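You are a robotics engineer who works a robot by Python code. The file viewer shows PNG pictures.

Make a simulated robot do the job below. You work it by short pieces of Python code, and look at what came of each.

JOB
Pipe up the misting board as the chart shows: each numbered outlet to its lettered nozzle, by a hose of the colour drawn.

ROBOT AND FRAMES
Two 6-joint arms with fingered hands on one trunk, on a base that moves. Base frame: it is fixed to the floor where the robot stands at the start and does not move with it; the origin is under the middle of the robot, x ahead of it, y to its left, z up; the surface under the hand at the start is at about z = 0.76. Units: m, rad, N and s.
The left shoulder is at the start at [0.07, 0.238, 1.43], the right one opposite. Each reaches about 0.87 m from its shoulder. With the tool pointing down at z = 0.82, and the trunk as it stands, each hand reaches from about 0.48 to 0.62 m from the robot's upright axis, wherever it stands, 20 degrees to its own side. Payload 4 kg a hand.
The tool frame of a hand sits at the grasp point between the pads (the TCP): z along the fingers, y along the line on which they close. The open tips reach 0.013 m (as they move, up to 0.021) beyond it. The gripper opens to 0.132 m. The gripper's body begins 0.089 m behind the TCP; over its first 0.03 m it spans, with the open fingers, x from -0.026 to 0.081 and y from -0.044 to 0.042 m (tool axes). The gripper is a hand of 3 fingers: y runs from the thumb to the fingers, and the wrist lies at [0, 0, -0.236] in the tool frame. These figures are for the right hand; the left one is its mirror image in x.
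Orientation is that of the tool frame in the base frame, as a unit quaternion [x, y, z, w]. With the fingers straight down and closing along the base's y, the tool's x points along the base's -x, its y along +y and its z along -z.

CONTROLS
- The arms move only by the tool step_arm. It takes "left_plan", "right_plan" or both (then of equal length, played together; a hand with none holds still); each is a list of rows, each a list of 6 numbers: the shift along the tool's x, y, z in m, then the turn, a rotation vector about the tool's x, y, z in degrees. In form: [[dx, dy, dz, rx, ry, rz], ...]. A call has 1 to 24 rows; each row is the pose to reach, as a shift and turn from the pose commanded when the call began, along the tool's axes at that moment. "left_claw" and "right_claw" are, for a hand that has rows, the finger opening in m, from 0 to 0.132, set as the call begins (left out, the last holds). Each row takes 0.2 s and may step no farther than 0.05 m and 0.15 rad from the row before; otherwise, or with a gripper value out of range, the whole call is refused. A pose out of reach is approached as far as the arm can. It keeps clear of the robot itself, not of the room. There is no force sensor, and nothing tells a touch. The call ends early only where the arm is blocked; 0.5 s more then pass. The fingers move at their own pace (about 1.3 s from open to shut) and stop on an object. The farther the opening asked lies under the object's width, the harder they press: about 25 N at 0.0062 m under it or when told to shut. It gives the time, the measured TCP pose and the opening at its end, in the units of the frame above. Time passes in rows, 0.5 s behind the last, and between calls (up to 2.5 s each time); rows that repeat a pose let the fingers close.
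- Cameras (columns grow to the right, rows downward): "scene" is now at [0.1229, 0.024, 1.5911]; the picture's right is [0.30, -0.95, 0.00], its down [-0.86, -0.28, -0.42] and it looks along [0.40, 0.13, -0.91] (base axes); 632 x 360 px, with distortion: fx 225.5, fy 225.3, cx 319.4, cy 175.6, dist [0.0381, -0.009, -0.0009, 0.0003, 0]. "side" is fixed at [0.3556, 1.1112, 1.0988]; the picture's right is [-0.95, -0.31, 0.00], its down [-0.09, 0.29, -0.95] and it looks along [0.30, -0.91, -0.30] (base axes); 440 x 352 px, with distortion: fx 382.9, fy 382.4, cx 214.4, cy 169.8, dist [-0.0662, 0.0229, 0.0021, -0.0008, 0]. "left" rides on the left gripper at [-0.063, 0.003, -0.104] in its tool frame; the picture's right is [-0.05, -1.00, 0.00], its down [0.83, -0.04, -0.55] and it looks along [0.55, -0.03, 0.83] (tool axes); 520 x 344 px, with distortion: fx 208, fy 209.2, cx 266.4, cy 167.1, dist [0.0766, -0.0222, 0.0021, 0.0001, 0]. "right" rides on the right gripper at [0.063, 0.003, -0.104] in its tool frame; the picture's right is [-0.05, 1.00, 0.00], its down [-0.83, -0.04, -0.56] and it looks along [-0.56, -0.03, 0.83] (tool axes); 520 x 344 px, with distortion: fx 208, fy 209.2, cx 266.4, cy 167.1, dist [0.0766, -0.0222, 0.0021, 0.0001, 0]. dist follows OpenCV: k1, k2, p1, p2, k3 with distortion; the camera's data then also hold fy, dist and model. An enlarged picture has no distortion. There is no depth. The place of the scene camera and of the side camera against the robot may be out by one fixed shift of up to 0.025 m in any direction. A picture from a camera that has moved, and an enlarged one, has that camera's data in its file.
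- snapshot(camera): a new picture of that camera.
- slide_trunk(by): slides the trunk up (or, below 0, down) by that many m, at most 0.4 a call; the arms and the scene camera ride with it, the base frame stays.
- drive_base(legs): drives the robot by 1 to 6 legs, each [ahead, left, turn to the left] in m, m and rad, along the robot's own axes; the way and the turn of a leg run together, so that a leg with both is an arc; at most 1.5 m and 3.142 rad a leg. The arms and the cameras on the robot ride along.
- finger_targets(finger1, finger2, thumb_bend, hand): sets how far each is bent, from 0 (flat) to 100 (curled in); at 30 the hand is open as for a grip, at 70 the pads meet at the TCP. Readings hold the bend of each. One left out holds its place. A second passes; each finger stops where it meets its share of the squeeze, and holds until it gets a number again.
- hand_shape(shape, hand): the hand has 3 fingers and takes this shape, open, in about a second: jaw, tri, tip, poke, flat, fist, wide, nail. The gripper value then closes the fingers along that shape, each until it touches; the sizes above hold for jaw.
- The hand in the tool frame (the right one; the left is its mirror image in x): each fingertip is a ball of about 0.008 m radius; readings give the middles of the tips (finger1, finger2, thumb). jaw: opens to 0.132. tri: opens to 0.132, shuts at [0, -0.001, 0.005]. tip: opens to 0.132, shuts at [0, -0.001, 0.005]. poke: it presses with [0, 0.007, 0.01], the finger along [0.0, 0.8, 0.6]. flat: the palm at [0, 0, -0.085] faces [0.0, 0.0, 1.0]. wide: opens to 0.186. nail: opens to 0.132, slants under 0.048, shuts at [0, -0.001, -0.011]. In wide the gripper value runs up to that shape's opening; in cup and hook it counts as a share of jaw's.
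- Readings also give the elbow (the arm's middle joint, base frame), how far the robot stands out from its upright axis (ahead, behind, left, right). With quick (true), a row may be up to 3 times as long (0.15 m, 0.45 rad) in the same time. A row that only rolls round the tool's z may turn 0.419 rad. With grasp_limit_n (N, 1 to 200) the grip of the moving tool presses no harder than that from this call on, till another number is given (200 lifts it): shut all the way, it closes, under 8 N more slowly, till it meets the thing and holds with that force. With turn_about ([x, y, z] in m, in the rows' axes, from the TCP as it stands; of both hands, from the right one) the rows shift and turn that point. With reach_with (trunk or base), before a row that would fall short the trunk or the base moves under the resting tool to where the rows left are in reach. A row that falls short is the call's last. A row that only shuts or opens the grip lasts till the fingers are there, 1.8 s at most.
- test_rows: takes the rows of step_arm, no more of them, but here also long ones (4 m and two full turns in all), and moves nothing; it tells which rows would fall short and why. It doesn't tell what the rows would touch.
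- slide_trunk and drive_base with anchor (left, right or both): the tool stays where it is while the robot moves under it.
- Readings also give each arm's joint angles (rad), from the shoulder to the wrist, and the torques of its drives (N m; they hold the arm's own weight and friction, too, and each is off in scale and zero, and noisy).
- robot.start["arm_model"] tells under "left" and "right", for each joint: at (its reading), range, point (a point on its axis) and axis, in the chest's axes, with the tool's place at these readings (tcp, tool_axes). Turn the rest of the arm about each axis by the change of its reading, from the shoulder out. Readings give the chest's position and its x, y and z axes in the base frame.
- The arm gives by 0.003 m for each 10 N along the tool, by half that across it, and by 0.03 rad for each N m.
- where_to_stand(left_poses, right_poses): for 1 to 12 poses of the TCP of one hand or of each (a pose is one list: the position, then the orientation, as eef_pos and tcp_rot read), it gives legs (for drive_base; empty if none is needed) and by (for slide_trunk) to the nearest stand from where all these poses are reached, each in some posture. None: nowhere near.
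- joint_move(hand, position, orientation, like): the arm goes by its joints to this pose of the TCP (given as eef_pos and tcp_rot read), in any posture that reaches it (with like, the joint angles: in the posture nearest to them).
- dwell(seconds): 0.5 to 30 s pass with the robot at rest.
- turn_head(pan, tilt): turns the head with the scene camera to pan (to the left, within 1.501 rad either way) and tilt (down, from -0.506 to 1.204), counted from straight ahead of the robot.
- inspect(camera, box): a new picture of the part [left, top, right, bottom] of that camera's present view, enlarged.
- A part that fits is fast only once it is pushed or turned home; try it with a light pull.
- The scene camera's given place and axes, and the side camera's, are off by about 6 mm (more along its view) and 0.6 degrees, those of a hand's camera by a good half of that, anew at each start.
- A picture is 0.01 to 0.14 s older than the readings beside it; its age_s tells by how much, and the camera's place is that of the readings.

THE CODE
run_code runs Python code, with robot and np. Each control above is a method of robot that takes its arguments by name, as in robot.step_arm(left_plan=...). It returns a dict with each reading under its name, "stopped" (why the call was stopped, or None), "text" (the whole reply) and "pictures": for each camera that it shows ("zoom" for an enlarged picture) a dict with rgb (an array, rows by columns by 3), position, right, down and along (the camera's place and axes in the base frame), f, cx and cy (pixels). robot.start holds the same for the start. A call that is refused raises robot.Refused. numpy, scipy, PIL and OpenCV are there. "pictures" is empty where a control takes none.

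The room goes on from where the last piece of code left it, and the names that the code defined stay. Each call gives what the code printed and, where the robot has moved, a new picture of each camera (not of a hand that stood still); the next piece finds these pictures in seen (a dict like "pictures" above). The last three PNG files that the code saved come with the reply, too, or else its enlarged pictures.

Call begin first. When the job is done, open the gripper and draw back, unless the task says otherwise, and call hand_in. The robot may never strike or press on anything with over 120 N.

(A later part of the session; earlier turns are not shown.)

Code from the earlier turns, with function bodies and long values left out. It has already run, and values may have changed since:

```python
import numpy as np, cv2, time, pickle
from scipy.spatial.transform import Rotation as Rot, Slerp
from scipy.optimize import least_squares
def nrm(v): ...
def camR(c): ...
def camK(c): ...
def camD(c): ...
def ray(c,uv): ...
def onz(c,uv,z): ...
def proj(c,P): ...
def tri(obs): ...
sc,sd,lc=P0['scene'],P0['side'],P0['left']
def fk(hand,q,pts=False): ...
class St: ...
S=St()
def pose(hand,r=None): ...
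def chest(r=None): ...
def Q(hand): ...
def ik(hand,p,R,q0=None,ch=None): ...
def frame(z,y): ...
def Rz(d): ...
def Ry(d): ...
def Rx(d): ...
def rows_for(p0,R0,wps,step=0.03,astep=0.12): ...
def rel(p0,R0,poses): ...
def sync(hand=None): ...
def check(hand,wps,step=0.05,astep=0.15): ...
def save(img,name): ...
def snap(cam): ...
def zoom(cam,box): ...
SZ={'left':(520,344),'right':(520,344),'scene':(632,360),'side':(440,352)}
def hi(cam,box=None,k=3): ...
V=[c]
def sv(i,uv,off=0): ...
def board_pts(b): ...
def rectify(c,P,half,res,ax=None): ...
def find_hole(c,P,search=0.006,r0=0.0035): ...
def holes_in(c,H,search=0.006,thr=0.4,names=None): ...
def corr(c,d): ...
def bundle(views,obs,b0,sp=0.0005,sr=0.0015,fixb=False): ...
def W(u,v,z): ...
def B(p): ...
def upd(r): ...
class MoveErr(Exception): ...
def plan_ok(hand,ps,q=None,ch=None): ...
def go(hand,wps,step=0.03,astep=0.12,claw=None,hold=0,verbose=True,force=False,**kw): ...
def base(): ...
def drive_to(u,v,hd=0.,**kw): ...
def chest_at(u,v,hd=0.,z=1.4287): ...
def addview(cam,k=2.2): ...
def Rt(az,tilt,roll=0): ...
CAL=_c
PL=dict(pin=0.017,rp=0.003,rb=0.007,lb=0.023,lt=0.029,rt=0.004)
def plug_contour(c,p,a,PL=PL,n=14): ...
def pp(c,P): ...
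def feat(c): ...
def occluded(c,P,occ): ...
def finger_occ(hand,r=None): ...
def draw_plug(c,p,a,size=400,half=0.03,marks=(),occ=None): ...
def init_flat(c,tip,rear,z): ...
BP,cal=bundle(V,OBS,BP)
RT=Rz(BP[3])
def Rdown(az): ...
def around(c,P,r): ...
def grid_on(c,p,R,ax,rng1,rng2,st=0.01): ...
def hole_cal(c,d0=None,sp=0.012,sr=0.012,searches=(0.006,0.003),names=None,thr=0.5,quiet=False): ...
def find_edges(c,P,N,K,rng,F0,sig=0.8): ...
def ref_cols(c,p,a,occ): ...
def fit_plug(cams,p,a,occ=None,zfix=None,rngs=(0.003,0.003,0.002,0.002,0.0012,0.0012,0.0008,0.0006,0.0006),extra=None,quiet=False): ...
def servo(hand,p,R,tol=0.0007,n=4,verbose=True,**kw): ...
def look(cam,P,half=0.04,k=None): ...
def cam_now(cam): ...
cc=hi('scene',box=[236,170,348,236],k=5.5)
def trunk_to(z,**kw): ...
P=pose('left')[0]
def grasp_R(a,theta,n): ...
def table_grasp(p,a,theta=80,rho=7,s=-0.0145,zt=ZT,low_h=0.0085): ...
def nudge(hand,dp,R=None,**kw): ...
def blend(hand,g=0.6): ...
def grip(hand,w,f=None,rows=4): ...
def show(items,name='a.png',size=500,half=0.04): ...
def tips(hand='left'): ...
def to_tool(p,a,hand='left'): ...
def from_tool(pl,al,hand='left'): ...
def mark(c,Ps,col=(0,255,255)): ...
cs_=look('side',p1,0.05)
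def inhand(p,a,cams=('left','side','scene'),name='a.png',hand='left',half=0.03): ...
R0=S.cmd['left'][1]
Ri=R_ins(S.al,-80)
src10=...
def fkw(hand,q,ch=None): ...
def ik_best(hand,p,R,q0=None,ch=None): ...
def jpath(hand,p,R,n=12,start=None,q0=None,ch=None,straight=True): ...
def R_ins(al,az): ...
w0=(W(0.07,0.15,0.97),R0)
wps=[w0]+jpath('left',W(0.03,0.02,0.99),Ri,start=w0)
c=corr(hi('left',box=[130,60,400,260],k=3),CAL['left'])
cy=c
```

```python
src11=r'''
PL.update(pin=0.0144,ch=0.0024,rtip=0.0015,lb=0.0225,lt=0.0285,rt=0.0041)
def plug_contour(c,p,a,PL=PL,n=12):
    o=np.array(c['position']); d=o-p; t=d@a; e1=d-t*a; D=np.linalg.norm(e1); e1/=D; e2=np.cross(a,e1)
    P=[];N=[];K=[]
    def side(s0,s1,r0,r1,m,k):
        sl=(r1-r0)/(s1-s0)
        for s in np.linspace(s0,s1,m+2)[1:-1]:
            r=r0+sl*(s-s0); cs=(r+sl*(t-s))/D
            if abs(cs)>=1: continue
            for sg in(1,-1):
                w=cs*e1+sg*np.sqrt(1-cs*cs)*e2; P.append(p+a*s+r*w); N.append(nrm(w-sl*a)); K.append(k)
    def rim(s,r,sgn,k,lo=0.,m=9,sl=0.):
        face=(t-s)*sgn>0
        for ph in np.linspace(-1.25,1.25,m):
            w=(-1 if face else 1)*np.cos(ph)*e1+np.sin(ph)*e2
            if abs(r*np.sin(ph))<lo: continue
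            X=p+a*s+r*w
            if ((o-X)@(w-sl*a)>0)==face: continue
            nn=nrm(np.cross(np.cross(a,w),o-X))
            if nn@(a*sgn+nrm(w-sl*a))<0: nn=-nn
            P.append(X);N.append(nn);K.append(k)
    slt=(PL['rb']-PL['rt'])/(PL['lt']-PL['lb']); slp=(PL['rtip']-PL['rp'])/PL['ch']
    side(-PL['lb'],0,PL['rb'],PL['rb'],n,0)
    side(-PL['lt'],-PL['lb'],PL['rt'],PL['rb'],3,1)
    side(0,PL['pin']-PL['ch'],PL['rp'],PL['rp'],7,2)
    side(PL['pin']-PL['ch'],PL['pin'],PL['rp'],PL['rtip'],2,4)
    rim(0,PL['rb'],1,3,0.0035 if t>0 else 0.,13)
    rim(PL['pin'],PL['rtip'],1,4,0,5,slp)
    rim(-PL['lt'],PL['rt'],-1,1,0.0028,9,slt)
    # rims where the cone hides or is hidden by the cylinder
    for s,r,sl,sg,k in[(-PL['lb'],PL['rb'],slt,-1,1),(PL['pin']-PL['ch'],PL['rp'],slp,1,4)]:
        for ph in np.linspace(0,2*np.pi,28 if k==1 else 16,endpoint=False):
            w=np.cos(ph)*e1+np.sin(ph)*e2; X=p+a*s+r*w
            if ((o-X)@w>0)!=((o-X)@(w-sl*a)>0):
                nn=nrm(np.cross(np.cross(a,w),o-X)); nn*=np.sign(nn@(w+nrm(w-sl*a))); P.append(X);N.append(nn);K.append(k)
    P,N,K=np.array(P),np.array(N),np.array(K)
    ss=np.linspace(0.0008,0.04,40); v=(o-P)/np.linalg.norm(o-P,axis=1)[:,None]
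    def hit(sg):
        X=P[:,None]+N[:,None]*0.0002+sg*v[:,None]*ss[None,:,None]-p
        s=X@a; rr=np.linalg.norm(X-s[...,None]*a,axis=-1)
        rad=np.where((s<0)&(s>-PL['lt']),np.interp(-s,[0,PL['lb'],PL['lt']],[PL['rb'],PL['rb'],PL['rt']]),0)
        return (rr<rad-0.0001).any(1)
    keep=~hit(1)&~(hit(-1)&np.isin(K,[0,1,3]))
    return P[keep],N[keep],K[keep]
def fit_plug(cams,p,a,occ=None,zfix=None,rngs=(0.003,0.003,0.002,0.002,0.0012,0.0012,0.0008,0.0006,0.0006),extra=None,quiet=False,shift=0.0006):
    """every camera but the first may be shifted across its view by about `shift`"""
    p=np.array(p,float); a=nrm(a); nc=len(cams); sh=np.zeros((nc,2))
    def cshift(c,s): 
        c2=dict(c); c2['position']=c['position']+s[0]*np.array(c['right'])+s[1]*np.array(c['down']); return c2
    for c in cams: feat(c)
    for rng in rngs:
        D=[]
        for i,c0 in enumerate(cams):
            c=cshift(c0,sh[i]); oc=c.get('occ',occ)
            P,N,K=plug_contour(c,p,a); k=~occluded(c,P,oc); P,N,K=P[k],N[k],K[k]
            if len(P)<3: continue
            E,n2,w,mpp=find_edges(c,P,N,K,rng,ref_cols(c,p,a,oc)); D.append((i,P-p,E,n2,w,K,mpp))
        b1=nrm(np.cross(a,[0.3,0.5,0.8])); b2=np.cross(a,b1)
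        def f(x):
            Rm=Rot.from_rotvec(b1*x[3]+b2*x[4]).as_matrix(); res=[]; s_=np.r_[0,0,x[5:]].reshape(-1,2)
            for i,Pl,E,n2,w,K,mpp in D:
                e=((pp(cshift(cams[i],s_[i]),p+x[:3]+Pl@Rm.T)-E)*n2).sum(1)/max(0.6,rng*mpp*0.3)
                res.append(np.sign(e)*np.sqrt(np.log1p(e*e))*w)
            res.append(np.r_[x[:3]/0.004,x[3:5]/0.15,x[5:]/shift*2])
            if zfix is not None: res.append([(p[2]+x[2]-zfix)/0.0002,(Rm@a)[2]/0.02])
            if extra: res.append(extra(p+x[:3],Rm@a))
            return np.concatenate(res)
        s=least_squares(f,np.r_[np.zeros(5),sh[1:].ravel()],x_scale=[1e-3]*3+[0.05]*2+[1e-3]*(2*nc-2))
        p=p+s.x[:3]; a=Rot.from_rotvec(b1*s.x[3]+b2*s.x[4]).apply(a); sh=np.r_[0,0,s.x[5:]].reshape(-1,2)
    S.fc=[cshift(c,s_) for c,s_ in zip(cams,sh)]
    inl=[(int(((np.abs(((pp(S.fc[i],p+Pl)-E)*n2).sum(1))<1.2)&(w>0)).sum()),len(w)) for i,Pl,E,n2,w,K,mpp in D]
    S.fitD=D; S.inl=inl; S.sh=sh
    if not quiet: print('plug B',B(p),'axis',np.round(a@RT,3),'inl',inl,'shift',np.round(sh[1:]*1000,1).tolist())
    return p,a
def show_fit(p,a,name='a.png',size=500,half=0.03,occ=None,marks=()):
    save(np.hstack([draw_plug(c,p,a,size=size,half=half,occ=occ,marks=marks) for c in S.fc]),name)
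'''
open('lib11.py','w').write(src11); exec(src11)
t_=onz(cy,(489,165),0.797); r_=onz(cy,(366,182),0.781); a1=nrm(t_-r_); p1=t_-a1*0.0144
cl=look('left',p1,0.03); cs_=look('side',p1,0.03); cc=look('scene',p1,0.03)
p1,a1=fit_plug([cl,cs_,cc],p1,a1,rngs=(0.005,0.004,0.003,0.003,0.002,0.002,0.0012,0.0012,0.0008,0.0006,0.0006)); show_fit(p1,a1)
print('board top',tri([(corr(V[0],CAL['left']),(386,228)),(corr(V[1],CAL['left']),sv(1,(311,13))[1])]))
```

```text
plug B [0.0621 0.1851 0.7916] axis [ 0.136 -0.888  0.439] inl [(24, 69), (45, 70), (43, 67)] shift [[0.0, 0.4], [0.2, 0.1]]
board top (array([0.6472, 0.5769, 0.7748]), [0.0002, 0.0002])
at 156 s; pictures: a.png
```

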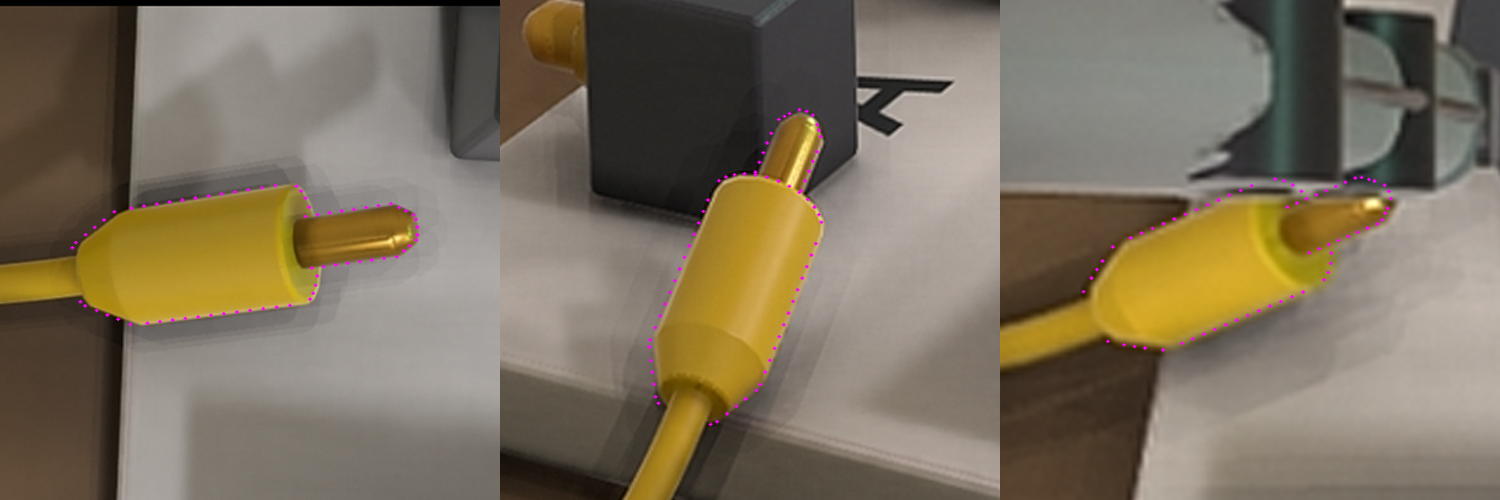

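```python
PL.update(pin=0.014,lb=0.022,lt=0.028)
p1,a1=fit_plug([cl,cs_,cc],p1,a1,rngs=(0.0012,0.0008,0.0006,0.0006))
def air_grasp(p,a,theta,n,s=-0.0115,depth=0.0):
    """depth>0: the plug's axis lies that far beyond the middles of the tips"""
    R=grasp_R(a,theta,n); nn=nrm(np.cross(R[:,1],a)); nn*=np.sign(nn@-R[:,2])
    return p+a*s-R@np.array([0,0,0.0045])+nn*depth,R
pg,Rg=air_grasp(p1,a1,88,np.array([0,0,1.]),s=-0.0115,depth=0.0015)
for t in [[-0.012,0.0145,0.0055],[0.012,0.0145,0.0055],[0,-0.0147,0.0035]]: print(B(pg+Rg@np.array(t)))
back=-Rg[:,2]
w0=(W(0.05,0.22,0.90),S.cmd['left'][1])
wps=[w0]+jpath('left',pg+back*0.07,Rg,start=w0)+[(pg+back*0.025,Rg)]
print(plan_ok('left',rows_for(*S.cmd['left'],wps+[(pg,Rg)])))
go('left',wps,claw=0.022,hold=2)
cl=look('left',p1,0.035); oc=finger_occ('left')
p2,a2=fit_plug([cl,look('side',p1,0.03),cc],p1,a1,occ=oc); show_fit(p2,a2,occ=oc,half=0.04)
```

```text
plug B [0.0624 0.1849 0.7914] axis [ 0.153 -0.897  0.414] inl [(37, 69), (49, 70), (42, 67)] shift [[0.0, 0.3], [0.2, 0.0]]
[0.0445 0.2036 0.7818]
[0.0481 0.1824 0.7925]
[0.0749 0.1988 0.7889]
Traceback (most recent call last):
  File "code39", line 11, in <module>
    wps=[w0]+jpath('left',pg+back*0.07,Rg,start=w0)+[(pg+back*0.025,Rg)]
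             ~~~~~^^^^^^^^^^^^^^^^^^^^^^^^^^^^^^^^^
MoveErr: goal unreachable 0.0113 [ 0.2397  0.4743  0.      1.3683  0.9001 -1.5712 -3.002 ]
at 156 s; pictures: none, as the robot has not moved
```

```python
src12=r'''
def qcost(q,e):
    """0 is fine; grows near limits, near the body and near straight or singular postures"""
    c=e*300
    c+=max(0,0.05-q[1])*6+max(0,q[1]-1.15)*4+max(0,0.5-q[3])*3+max(0,q[3]-2.3)*5
    c+=max(0,abs(q[5])-1.85)*8+max(0,0.35-abs(q[5]))*3+max(0,abs(q[6])-2.8)*6+max(0,abs(q[4])-2.6)*4+max(0,-0.9-q[0])*4
    return c
def stand_cost(poses,u,v,hd,z,hand='left',q0=None):
    ch=chest_at(u,v,hd,z); tot=0; qs=[]; q=None
    for p,R in poses:
        if q is None:
            cands=[ik(hand,p,R,[0.1,0.3,0,1.4,0.5,-1.2,q7],ch) for q7 in(-2,2)]
            q,e,m=min(cands,key=lambda t:qcost(t[0],t[1]))
        else: q,e,m=ik(hand,p,R,q,ch)
        tot=max(tot,qcost(q,e)); qs.append(q)
    return tot,qs
def base_ok(u,v,hd):
    if u>-0.43: return False
    Rb=Rz(hd)[:2,:2]
    for leg in[(-0.19,0.32),(-0.19,-0.83)]:
        d=Rb.T@(np.array(leg)-[u,v]); dx=max(0,abs(d[0]-0.03)-0.28); dy=max(0,abs(d[1])-0.26)
        if np.hypot(dx,dy)<0.08: return False
    return True
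def stand_now():
    x,y,h=base(); b=B([x,y,0]); return b[0],b[1],np.degrees(h)-BP[3],chest()[0][2]
def find_stand(poses,hand='left',us=(-0.45,-0.52,-0.6),vs=None,hds=(0,-15,15),zs=(1.28,1.35,1.42,1.48),top=4):
    u0,v0,h0,z0=stand_now(); vs=vs if vs is not None else np.round(v0+np.array([0,-0.08,0.08,-0.16,0.16]),3)
    C=[(abs(u-u0)*2+abs(v-v0)*2+abs(hd-h0)*0.015+abs(z-z0)*0.7,u,v,hd,z) for u in us for v in vs for hd in hds for z in zs if base_ok(u,v,hd)]
    C=[(0,u0,v0,h0,z0)]+sorted(C); out=[]
    for d,u,v,hd,z in C:
        if len(out)>=top and d>out[top-1][0]: break
        c,qs=stand_cost(poses,u,v,hd,z,hand); out.append((c+d,c,(round(u,3),round(float(v),3),round(hd,1),round(z,3)),qs)); out.sort(key=lambda t:t[0])
    for o in out[:top]: print(round(o[0],2),round(o[1],2),tuple(map(float,o[2])),np.round(o[3][-1],2))
    return out[0][2]
'''
open('lib12.py','w').write(src12); exec(src12)
qp=np.array([-0.65,0.25,0,2.1,0.1,-1.3,-1.57]); pr,Rr=fkw('right',qp); print(B(pr),Rr[:,2])
go('right',jpath('right',pr,Rr,straight=False))
print(S.r['stands out'],S.r['right_elbow'])
t0=time.time(); st=find_stand([(pg+back*0.07,Rg),(pg,Rg),(pg+[0,0,0.2],Rg)]); print(time.time()-t0)
```

```text
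[-0.204  -0.4031  0.7797] [ 0.136  -0.0976 -0.9859]
right B [-0.2046 -0.4007  0.7794] err mm [-0.5  2.5 -0.3] deg [-0.   -0.08  0.13] w 0.1321 q [-0.66  0.24  0.    2.1   0.09 -1.29 -1.58]
[0.506, 0.262, 0.388, 0.387] [-0.102, 0.0595, 1.0843]
0.72 0.14 (-0.52, -0.02, -15.0, 1.28) [ 0.3   0.86  0.    1.76  1.3  -1.72 -2.44]
0.81 0.42 (-0.45, -0.02, -15.0, 1.35) [-0.12  1.07  0.    1.96  1.4  -1.33 -2.4 ]
1.29 0.86 (-0.45, -0.02, -15.0, 1.28) [-0.11  1.36  0.    2.03  1.65 -1.21 -2.31]
1.42 1.0 (-0.52, -0.1, -15.0, 1.28) [ 0.17  1.13  0.    1.64  1.55 -1.55 -2.61]
24.100135803222656
at 159 s; pictures: scene, right, side
```

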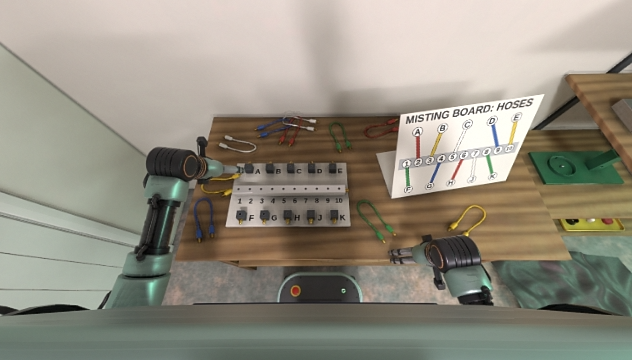

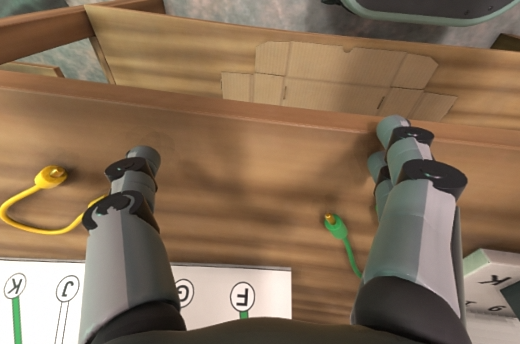

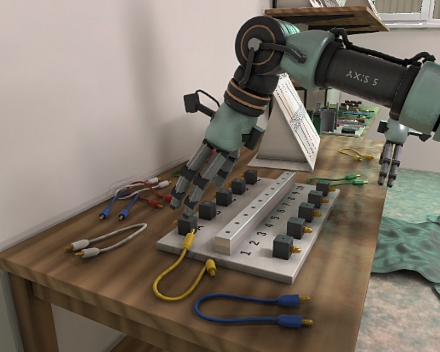

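```python
cr1=hi('right',k=1.5)
pr2=W(-0.17,-0.45,0.93); Rr2=Rt(0,12)
w0=(pose('right')[0]+[0,0,0.06],S.cmd['right'][1])
print(plan_ok('right',rows_for(*S.cmd['right'],[w0,(pr2,Rr2)])))
go('right',[w0],hold=1)
cr2=hi('right',k=1.5)
save(np.vstack([cr1['rgb'][:300,:760],cr2['rgb'][:300,:760]]),'a.png')
```

```text
(0.008979334482245633, 0.07823883929228481, np.float64(0.4352464637764588), array([-0.8462,  1.5708,  0.    ,  2.435 ,  0.6437, -1.0019, -0.4034]))
right B [-0.2053 -0.3963  0.8382] err mm [-0.7  4.3 -1.2] deg [-0.   -0.08  0.13] w 0.1321 q [-0.69  0.32  0.    2.31  0.13 -1.46 -1.5 ]
at 160 s; pictures: scene, right, side, a.png
```

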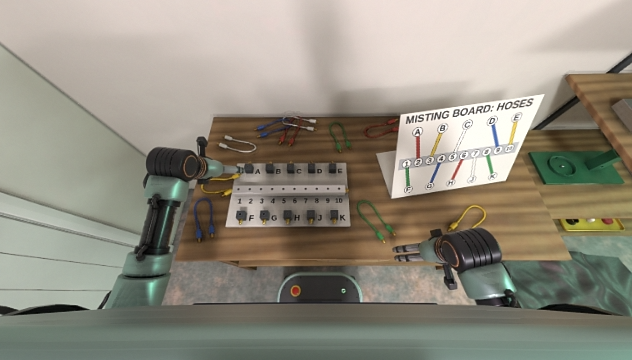

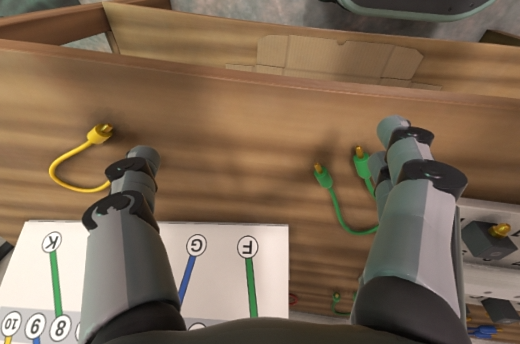

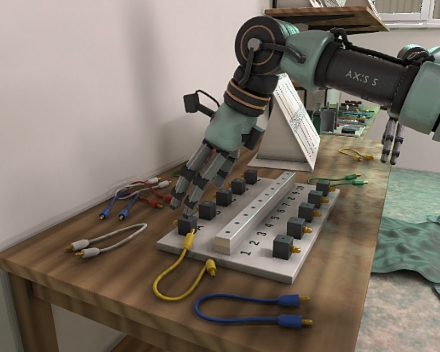

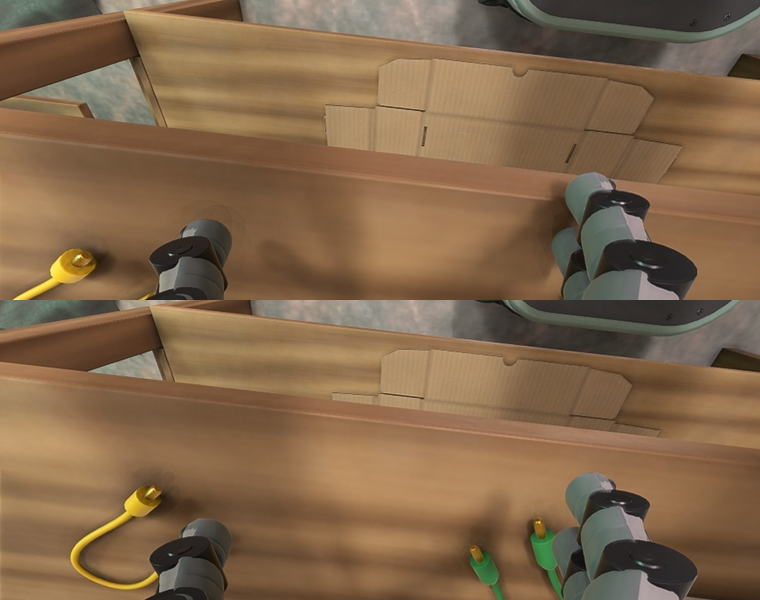

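```python
for nme,a_,b_ in [('shelf corner',(125,11),(150,305)),('card notch',(520,75),(509,365)),('card corner',(433,59),(431,349)),('base screw',(724,18),(707,310)),('base screw2',(695,23),(668,316)),('left leg?',(745,55),(724,349))]:
    p_,e=tri([(cr1,a_),(cr2,(b_[0],b_[1]-300))]); print(nme,B(p_),e)
for uv in [(520,14),(560,29),(620,38),(690,42),(740,28)]:
    print([np.round(B(onz(cr1,uv,z)),3).tolist() for z in (0.1,0.2)])
print([np.round(B(onz(cr1,(600,62),z)),3).tolist() for z in (0.1,0.2,0.3)])
print(S.r['stands out'],stand_now())
z=zoom('scene',[200,240,400,320])
```

```text
shelf corner [-0.1893 -0.8226  0.3403] [0.0005, 0.0005]
card notch [-0.1749 -0.2668  0.3748] [0.0013, 0.0013]
card corner [-0.1811 -0.3848  0.3683] [0.0001, 0.0001]
base screw [-0.2472  0.1655  0.0541] [0.0028, 0.0028]
base screw2 [-0.2493 -0.0623  0.3393] [0.0002, 0.0002]
left leg? [-0.192   0.2342  0.0714] [0.0009, 0.0009]
[[-0.218, -0.228, 0.1], [-0.226, -0.25, 0.2]]
[[-0.202, -0.146, 0.1], [-0.213, -0.178, 0.2]]
[[-0.199, -0.029, 0.1], [-0.21, -0.077, 0.2]]
[[-0.206, 0.1, 0.1], [-0.216, 0.035, 0.2]]
[[-0.235, 0.171, 0.1], [-0.241, 0.097, 0.2]]
[[-0.157, -0.046, 0.1], [-0.173, -0.092, 0.2], [-0.189, -0.137, 0.3]]
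[0.506, 0.262, 0.388, 0.401] (np.float64(-0.44933653771632076), np.float64(-0.10008246953183869), np.float64(-0.08459904245452243), np.float64(1.3507))
at 160 s; pictures: 284_zoom.png
```

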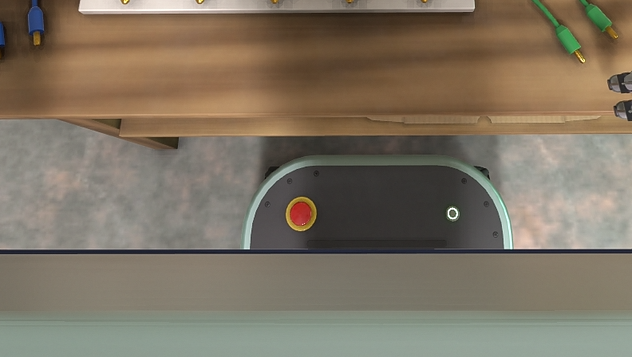

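```python
src12=src12.replace("""    for leg in[(-0.19,0.32),(-0.19,-0.83)]:
        d=Rb.T@(np.array(leg)-[u,v]); dx=max(0,abs(d[0]-0.03)-0.28); dy=max(0,abs(d[1])-0.26)
        if np.hypot(dx,dy)<0.08: return False""","""    for leg in[(-0.18,0.31),(-0.18,-0.83)]:
        d=Rb.T@(np.array(leg)-[u,v]); dx=max(0,abs(d[0])-0.235); dy=max(0,abs(d[1])-0.22)
        if np.hypot(dx,dy)<0.07: return False
    if abs(hd)>1 and u>-0.48: return False""")
open('lib12.py','w').write(src12); exec(src12)
print(stand_cost([(pg+back*0.07,Rg),(pg,Rg),(pg+[0,0,0.2],Rg)],-0.52,-0.02,-15,1.35))
go('left',(W(0.05,0.22,0.92),S.cmd['left'][1]))
drive_to(-0.52,-0.10); drive_to(-0.52,-0.02,-15)
wps=jpath('left',pg+back*0.08,Rg)+[(pg+back*0.025,Rg)]
print(plan_ok('left',rows_for(*S.cmd['left'],wps+[(pg,Rg)])))
go('left',wps,claw=0.022,hold=2)
cl=look('left',p1,0.035); oc=finger_occ('left')
p2,a2=fit_plug([cl,look('side',p1,0.03),cc],p1,a1,occ=oc); show_fit(p2,a2,occ=oc,half=0.04)
```

```text
(np.float64(1.1559749817871352), [array([ 0.1306,  0.6423,  0.    ,  1.3663,  1.082 , -1.4061, -2.8775]), array([ 0.2031,  0.483 ,  0.    ,  1.1645,  0.9418, -1.3226, -2.9927]), array([ 0.2109,  0.7725,  0.    ,  1.6832,  1.1931, -1.6193, -2.5597])])
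left B [0.049  0.2195 0.9211] err mm [-1.  -0.5  1.1] deg [-0.21 -0.13  0.13] w 0.0977 q [-0.02  0.38  0.    1.97  0.35 -1.49  1.72]
base B [-0.5222 -0.1002] hd 0.09
base B [-0.522 -0.02 ] hd -15.33
(1.614821194910276e-08, 0.008448896434348985, np.float64(0.13006508225509306), array([ 0.2198,  0.481 ,  0.    ,  1.1529,  0.9367, -1.3285, -2.9935]))
left B [0.0598 0.2084 0.8146] err mm [ 1.5 -0.5  0.2] deg [ 0.2   0.11 -0.11] w 0.0226 q [ 0.19  0.53  0.    1.24  0.98 -1.37 -2.94]
plug B [0.0634 0.1835 0.791 ] axis [ 0.158 -0.893  0.421] inl [(44, 68), (32, 49), (24, 54)] shift [[-0.4, -0.0], [0.7, 0.1]]
at 175 s; pictures: scene, right, left, side, a.png
```

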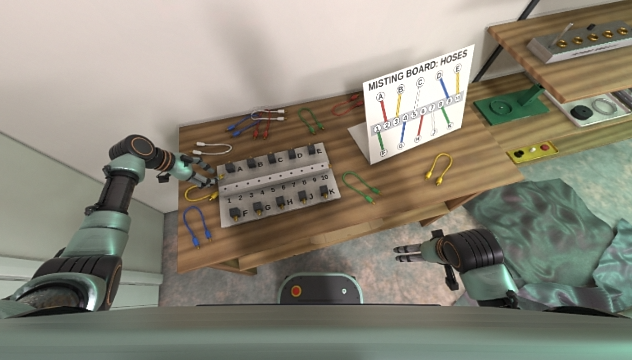

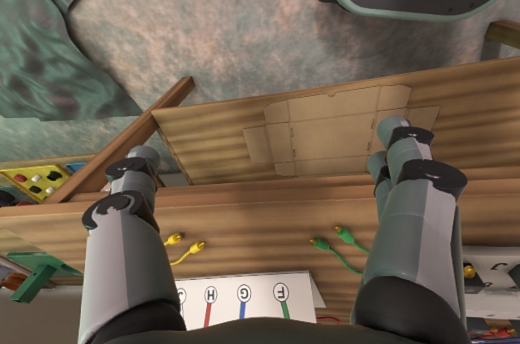

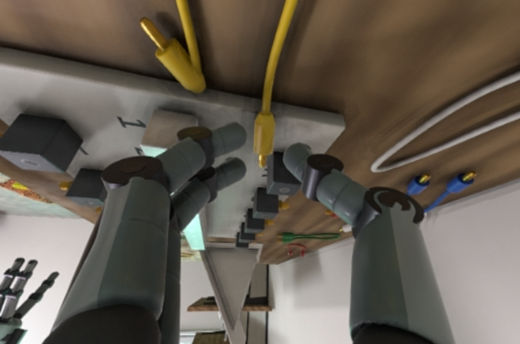

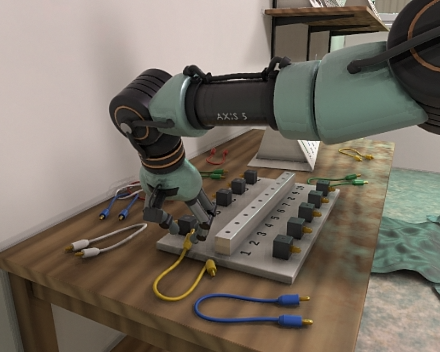

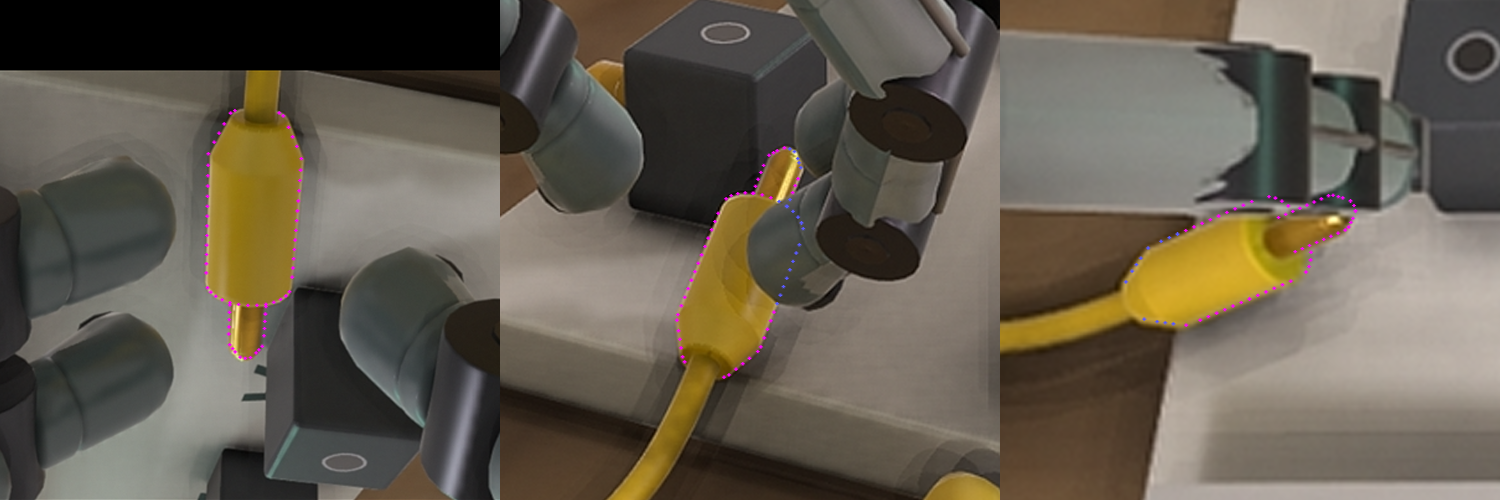

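```python
def inhand(p,a,cams=('left',),name='a.png',hand='left',half=0.03,**kw):
    cs=[look(k,p-a*0.007,0.03) for k in cams]; oc=finger_occ(hand)
    p,a=fit_plug(cs,p,a,occ=oc,**kw)
    pl,al=to_tool(p,a,hand); S.pl,S.al=pl,al; print('tool p',np.round(pl*1000,1),'a',al,'theta',round(np.degrees(np.arccos(al[2])),1),'z at x=0:',round((pl[2]-al[2]*pl[0]/al[0])*1000,1))
    T=tips(hand)-p; s=T@a; print('tips s',np.round(s*1000,1),'r',np.round(np.linalg.norm(T-s[:,None]*a,axis=1)*1000,1))
    if name: show_fit(p,a,name,occ=oc,half=half)
    return p,a
pg2,_=air_grasp(p2,a2,88,np.array([0,0,1.]),s=-0.0115,depth=0.0018)
blend('left',0.7)
go('left',(pg2,Rg),step=0.005,hold=3); print(B(tips()))
grip('left',0,f=25,rows=7)
p,a=inhand(p2,a2,cams=('left','side'))
```

```text
left B [0.06   0.1967 0.7949] err mm [-1.1  0.1  3.1] deg [-0.02 -0.   -0.09] w 0.0231 q [ 0.21  0.48  0.    1.18  0.94 -1.33 -2.98]
[[0.0401 0.2022 0.7857]
 [0.0437 0.1813 0.7962]
 [0.0798 0.1991 0.7913]]
grip 0.007 [68.0, 68.0, 68.0] [[-12.2, 11.7, 4.0], [11.3, 11.6, 5.7], [-0.2, -10.8, 3.6]]
plug B [0.0636 0.1788 0.7876] axis [ 0.168 -0.926  0.338] inl [(26, 41), (16, 26)] shift [[0.0, -0.0]]
tool p [11.7 -0.5 13.6] a [ 0.9924 -0.0129  0.1221] theta 83.0 z at x=0: 12.2
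tips s [-25.   -1.5 -12.9] r [13.6 14.4 13.5]
at 179 s; pictures: scene, left, side, a.png
```

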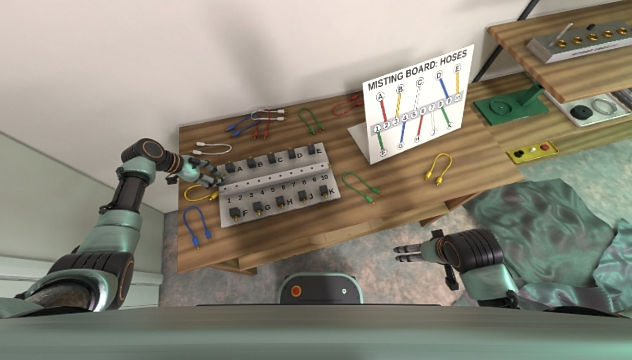

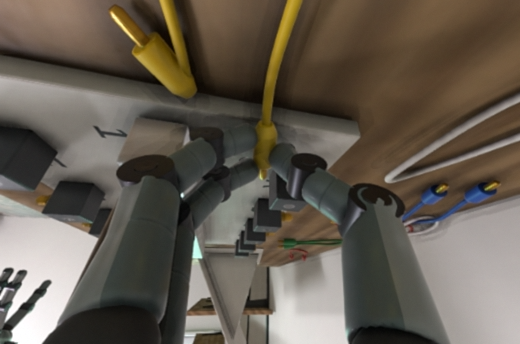

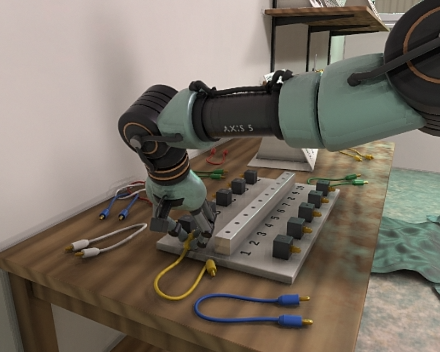

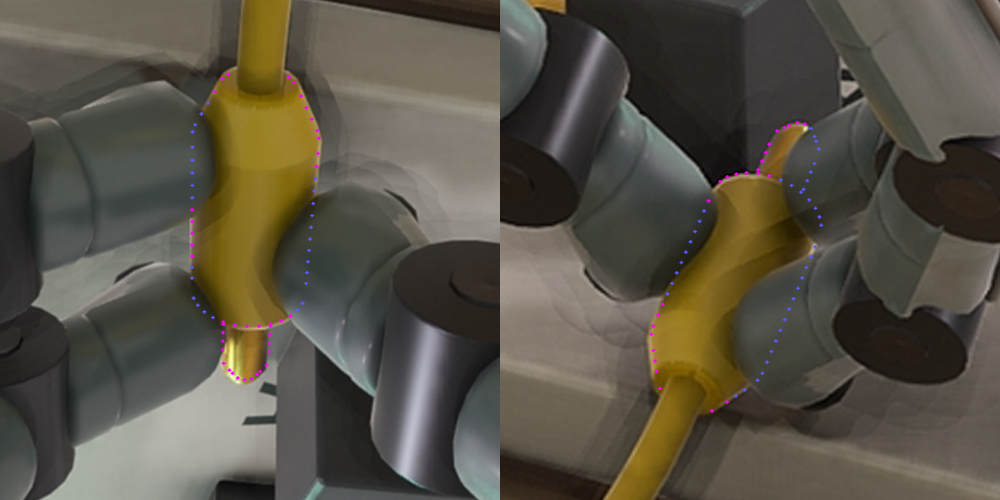

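```python
grip('left',0.020,rows=4)
p,a=inhand(p2,a2,cams=('left','side'),name=None)
ims=[draw_plug(S.fc[0],p,a,size=400,occ=finger_occ('left'))]
for f in [3,6,12]:
    grip('left',0,f=f,rows=9); print('f',f)
    p,a=inhand(p,a,cams=('left','side'),name=None); ims.append(draw_plug(S.fc[0],p,a,size=400,occ=finger_occ('left')))
save(np.hstack(ims),'a.png')
```

```text
grip 0.0229 [63.0, 64.0, 63.0] [[-12.1, 19.9, 3.6], [11.8, 17.8, 5.0], [-0.1, -18.7, 4.6]]
plug B [0.0647 0.181  0.7895] axis [ 0.165 -0.898  0.407] inl [(45, 68), (48, 65)] shift [[0.4, 0.3]]
tool p [11.9  0.4 11.6] a [ 0.9989 -0.0158  0.0445] theta 87.4 z at x=0: 11.1
tips s [-24.6  -0.7 -12. ] r [20.3 18.6 20.4]
grip 0.0109 [68.0, 67.0, 67.0] [[-11.7, 11.9, 4.9], [12.1, 13.5, 4.9], [0.3, -13.9, 4.2]]
f 3
plug B [0.0599 0.1825 0.7899] axis [ 0.075 -0.934  0.349] inl [(23, 43), (30, 33)] shift [[0.6, 0.2]]
tool p [ 9.8  2.7 11.7] a [0.991  0.0805 0.1067] theta 83.9 z at x=0: 10.6
tips s [-21.3   2.4 -11.6] r [11.8 12.7 17. ]
grip 0.0101 [68.0, 68.0, 67.0] [[-11.7, 11.9, 4.9], [11.4, 12.4, 5.4], [0.1, -13.1, 4.0]]
f 6
plug B [0.0597 0.183  0.7901] axis [ 0.074 -0.938  0.339] inl [(25, 40), (25, 28)] shift [[0.4, 0.2]]
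tool p [ 9.5  2.8 11.2] a [0.9897 0.0817 0.1173] theta 83.3 z at x=0: 10.1
tips s [-21.    2.  -11.4] r [11.5 11.2 16.2]
grip 0.0109 [69.0, 68.0, 67.0] [[-11.6, 11.1, 3.7], [11.4, 12.4, 5.4], [0.3, -12.1, 3.1]]
f 12
plug B [0.0622 0.1798 0.7885] axis [ 0.037 -0.919  0.393] inl [(28, 45), (27, 32)] shift [[0.1, 0.3]]
tool p [10.7 -0.7 12.5] a [0.9916 0.1144 0.0595] theta 86.6 z at x=0: 11.9
tips s [-21.3   1.8 -12.1] r [16.1 14.8 13.4]
at 187 s; pictures: scene, left, side, a.png
```

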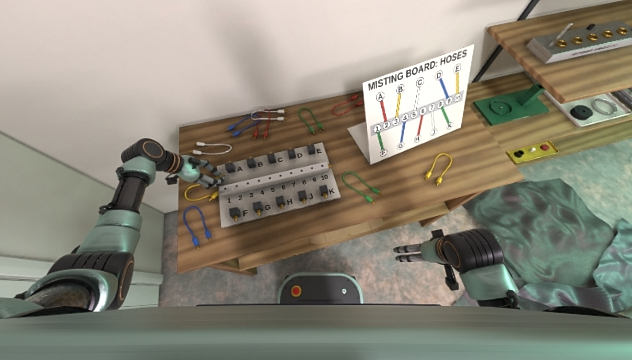

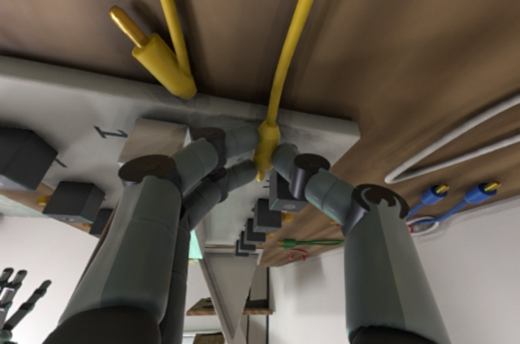

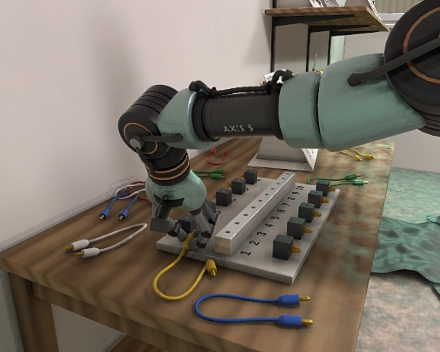

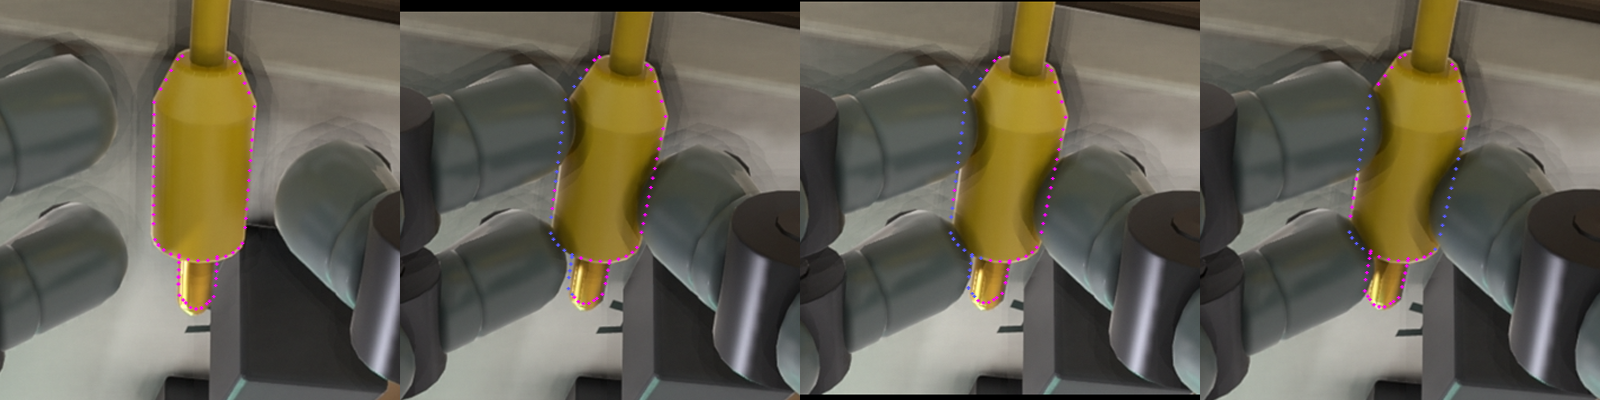

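```python
r=robot.inspect(camera='left',box=[200,100,330,200]); print(r.keys())
# fixed hand-camera mounting from the stored views
Ms=[(v['tool'][1].T@(v['position']-v['tool'][0]),v['tool'][1].T@camR(v)) for v in V]
print(np.array([m[0] for m in Ms])*1000)
print(np.degrees(np.array([Rot.from_matrix(Ms[0][1].T@m[1]).as_rotvec() for m in Ms])))
z=r['pictures']['zoom']; pt,Rtool=pose('left'); print(Rtool.T@(z['position']-pt)*1000)
p0,R0=S.cmd['left']
Rn=Rz(55)@R0; ax=Rn[:,1]; 
an=Rn@S.al; Rn=Rot.from_rotvec(nrm(np.cross(an,[0,0,-1]))*np.radians(12)).as_matrix()@Rn; print((Rn@S.al)@RT)
wps=[(p0+[0,0,0.012],R0),(W(0.085,0.235,0.80),Rz(25)@R0),(W(0.115,0.255,0.795),Rn),(W(0.115,0.255,0.782),Rn)]
print(plan_ok('left',rows_for(*S.cmd['left'],wps)))
go('left',wps,step=0.008,astep=0.06,hold=1)
grip('left',0.024)
nudge('left',[0,0,0.07])
```

```text
dict_keys(['stopped', 'text', '3.50 times; it has an f, cx and cy of its own', 'pictures'])
[[ -64.079     2.9772 -104.6975]
 [ -63.4554    3.3783 -103.1955]
 [ -63.1018    3.0737 -103.521 ]
 [ -61.9253    2.5014 -101.6901]
 [ -63.3743    2.8905 -103.0995]
 [ -62.7882    3.2275 -103.0957]
 [ -64.8261    2.7097 -102.8703]
 [ -62.3554    2.6296 -103.976 ]]
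[[ 0.      0.      0.    ]
 [-0.1431  0.192   0.1571]
 [ 0.0105  0.1477 -0.0165]
 [ 0.0986 -0.0095  0.1419]
 [ 0.072  -0.0255  0.1054]
 [-0.0544  0.053  -0.0165]
 [ 0.0845 -0.0401  0.1534]
 [ 0.0797 -0.0651  0.0804]]
[ -62.6362    2.0664 -103.8918]
[ 0.8287 -0.5271  0.1885]
(1.0259301201670443e-08, 0.0316771696059428, np.float64(0.13792818042412947), array([ 0.2937,  0.4214,  0.    ,  1.1091,  0.4788, -1.1965, -1.9591]))
left B [0.1126 0.2541 0.7824] err mm [-2.4 -0.9  0.4] deg [ 0.04 -0.15 -0.17] w 0.0001 q [ 0.27  0.42  0.    1.15  0.48 -1.2  -1.95]
grip 0.0237 [63.0, 63.0, 63.0] [[-12.3, 18.3, 5.5], [11.3, 19.7, 4.6], [0.3, -21.1, 3.3]]
left B [0.1149 0.2556 0.8529] err mm [-0.1  0.6  0.9] deg [ 0.25 -0.29 -0.14] w 0.0238 q [ 0.24  0.5   0.    1.39  0.53 -1.4  -1.85]
at 195 s; pictures: scene, left, side, 311_zoom.png
```

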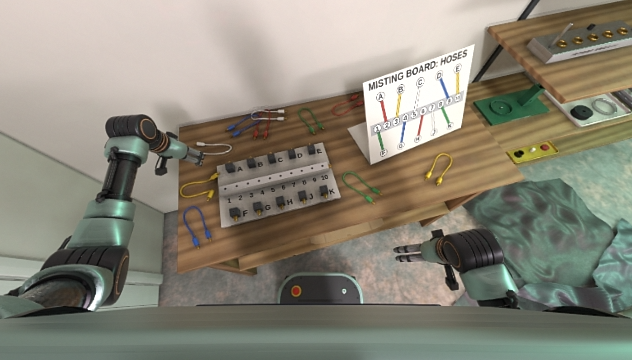

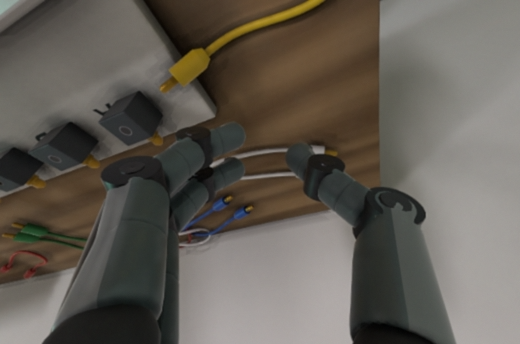

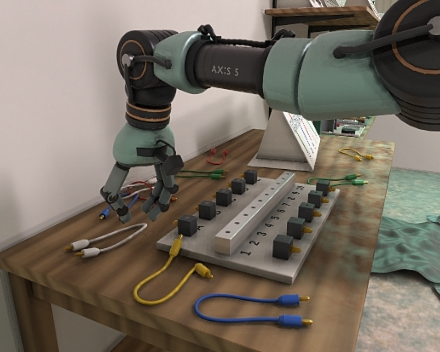

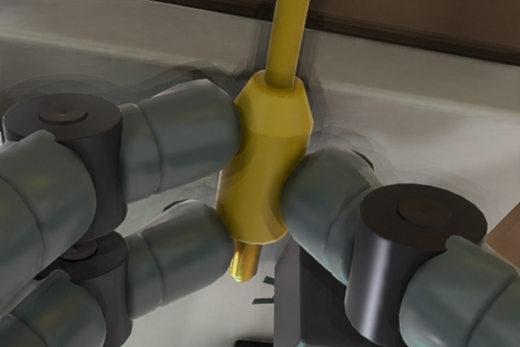

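```python
src13=r'''
MNT={}
def set_mount(hand,views):
    Ms=[(v['tool'][1].T@(v['position']-v['tool'][0]),v['tool'][1].T@camR(v)) for v in views]
    MNT[hand]=(np.mean([m[0] for m in Ms],0),Rot.from_matrix([m[1] for m in Ms]).mean().as_matrix())
def fix_cam(c,hand):
    """give a hand-camera picture the pose that follows from the tool reading and the calibrated mount"""
    p,R=pose(hand); t,M=MNT[hand]; c=dict(c); c['raw']=(np.array(c['position']),camR(c))
    c['position']=p+R@t; c['right'],c['down'],c['along']=(R@M).T; c['tool']=(p,R)
    return corr(c,CAL[hand])
def look(cam,P,half=0.04,k=None):
    c0=cam_now(cam); u=proj(c0,P); Wd,Ht=SZ[cam]
    if k is None: k=float(np.clip(Ht/2/(half*c0['f']/((P-c0['position'])@c0['along'])),1.0,6))
    w,h=Wd/k,Ht/k; x=np.clip(u[0]-w/2,0,Wd-w); y=np.clip(u[1]-h/2,0,Ht-h)
    c=zoom(cam,[x,y,x+w,y+h]); c['cam']=cam
    return fix_cam(c,cam) if cam in MNT else corr(c,CAL[cam])
def wide(cam,box=None,k=2.2):
    c=hi(cam,box,k); return fix_cam(c,cam) if cam in MNT else corr(c,CAL[cam])
def cam_now(cam):
    if cam=='side': return corr(sd,CAL['side'])
    if cam=='scene': return corr(snap('scene'),CAL['scene'])
    return fix_cam(robot.start['pictures'][cam],cam)
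def cat(ims,axis=1):
    k=0 if axis==1 else 1; m=max(i.shape[k] for i in ims)
    return np.concatenate([np.pad(i,[(0,m-i.shape[0]) if k==0 else (0,0),(0,m-i.shape[1]) if k==1 else (0,0),(0,0)]) for i in ims],axis)
'''
open('lib13.py','w').write(src13); exec(src13)
set_mount('left',V); print(MNT['left'][0]*1000)
st=dict(robot.start['pictures']['right']); st['tool']=pose('right',robot.start)
set_mount('right',[st,cr1,cr2]); print(MNT['right'][0]*1000)
go('left',[(W(0.08,0.25,0.90),S.cmd['left'][1])]+jpath('left',W(0.0,0.26,0.89),Rt(0,30),start=(W(0.08,0.25,0.90),S.cmd['left'][1])),claw=0.12,hold=2)
cy=wide('left',[150,40,390,340],k=3); save(cy['rgb'],'a.png')
```

```text
[ -63.2382    2.9235 -103.2682]
[  62.5247    3.7166 -103.8488]
left B [-0.0003  0.2604  0.8901] err mm [-0.3  0.4  0.1] deg [ 0.04 -0.22  0.1 ] w 0.1186 q [-0.39  0.76  0.    2.06  0.37 -1.13  2.24]
at 203 s; pictures: scene, left, side, a.png
```

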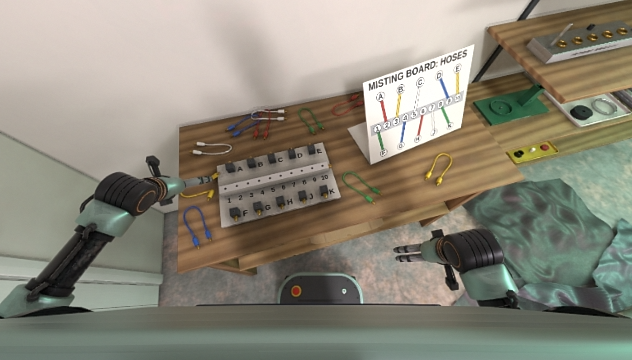

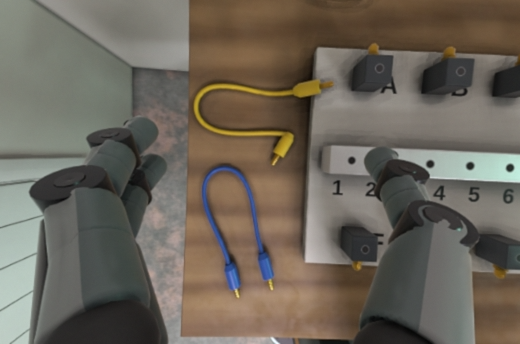

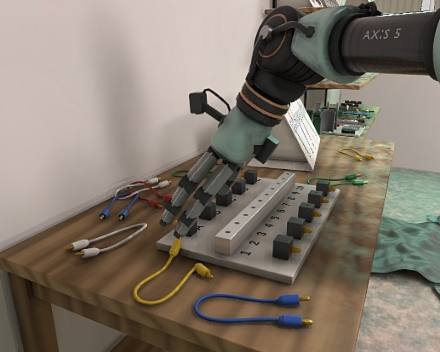

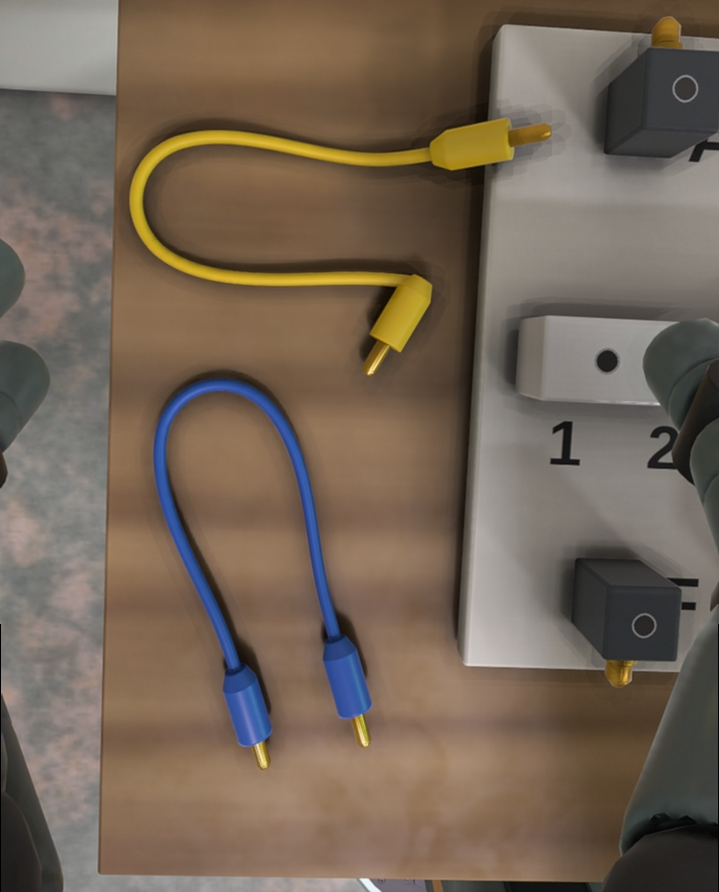

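```python
t_=onz(cy,(551,131),0.792); r_=onz(cy,(431,154),0.777); a1=nrm(t_-r_); p1=t_-a1*0.014
cl=look('left',p1,0.03); cs_=look('side',p1,0.03)
WIDE=(0.005,0.004,0.003,0.003,0.002,0.002,0.0012,0.0012,0.0008,0.0006,0.0006)
p1,a1=fit_plug([cl,cs_],p1,a1,rngs=WIDE); show_fit(p1,a1)
print('board edge',B(onz(cy,(487,170),0.7755)))
pg,Rg=air_grasp(p1,a1,65,np.array([0,0,1.]),s=-0.0135,depth=-0.0005)
for t in [[-0.012,0.0145,0.0055],[0.012,0.0145,0.0055],[0,-0.0147,0.0035],[-0.081,0,-0.11]]: print(B(pg+Rg@np.array(t)))
back=-Rg[:,2]
u0,v0,h0,z0=stand_now()
for z in [1.35,1.30,1.25]: print(z,stand_cost([(pg+back*0.06,Rg),(pg,Rg),(pg+[0,0,0.2],Rg)],u0,v0,h0,z))
```

```text
plug B [0.0785 0.2018 0.7809] axis [ 0.165 -0.942  0.293] inl [(38, 70), (33, 66)] shift [[-0.9, -0.2]]
board edge [0.0685 0.2078 0.7755]
[0.0606 0.22   0.7677]
[0.0637 0.2024 0.7837]
[0.0907 0.2175 0.7772]
[0.0526 0.3491 0.8073]
1.35 (np.float64(19.119541166184447), [array([ 0.2469,  0.6567,  0.    ,  0.8997,  1.4249, -1.3357,  2.9697]), array([ 0.3555,  0.5298,  0.    ,  0.7027,  1.3176, -1.2709,  2.8707]), array([ 0.2904,  0.7862,  0.    ,  1.1119,  1.6445, -1.527 ,  3.002 ])])
1.3 (np.float64(13.754184438978776), [array([ 0.2275,  0.7265,  0.    ,  0.9969,  1.5129, -1.4017,  3.002 ]), array([ 0.2754,  0.5978,  0.    ,  0.928 ,  1.3755, -1.3371,  3.002 ]), array([-0.6812,  1.9548,  0.    ,  1.7249,  2.8623, -0.5731,  2.9853])])
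1.25 (np.float64(3.2735055951298313), [array([ 0.1095,  0.851 ,  0.    ,  1.2961,  1.5665, -1.3582, -3.002 ]), array([ 0.161 ,  0.6919,  0.    ,  1.2442,  1.395 , -1.3387, -3.002 ]), array([ 0.1986,  1.0516,  0.    ,  1.6094,  1.7042, -1.4326, -2.6384])])
at 203 s; pictures: a.png
```

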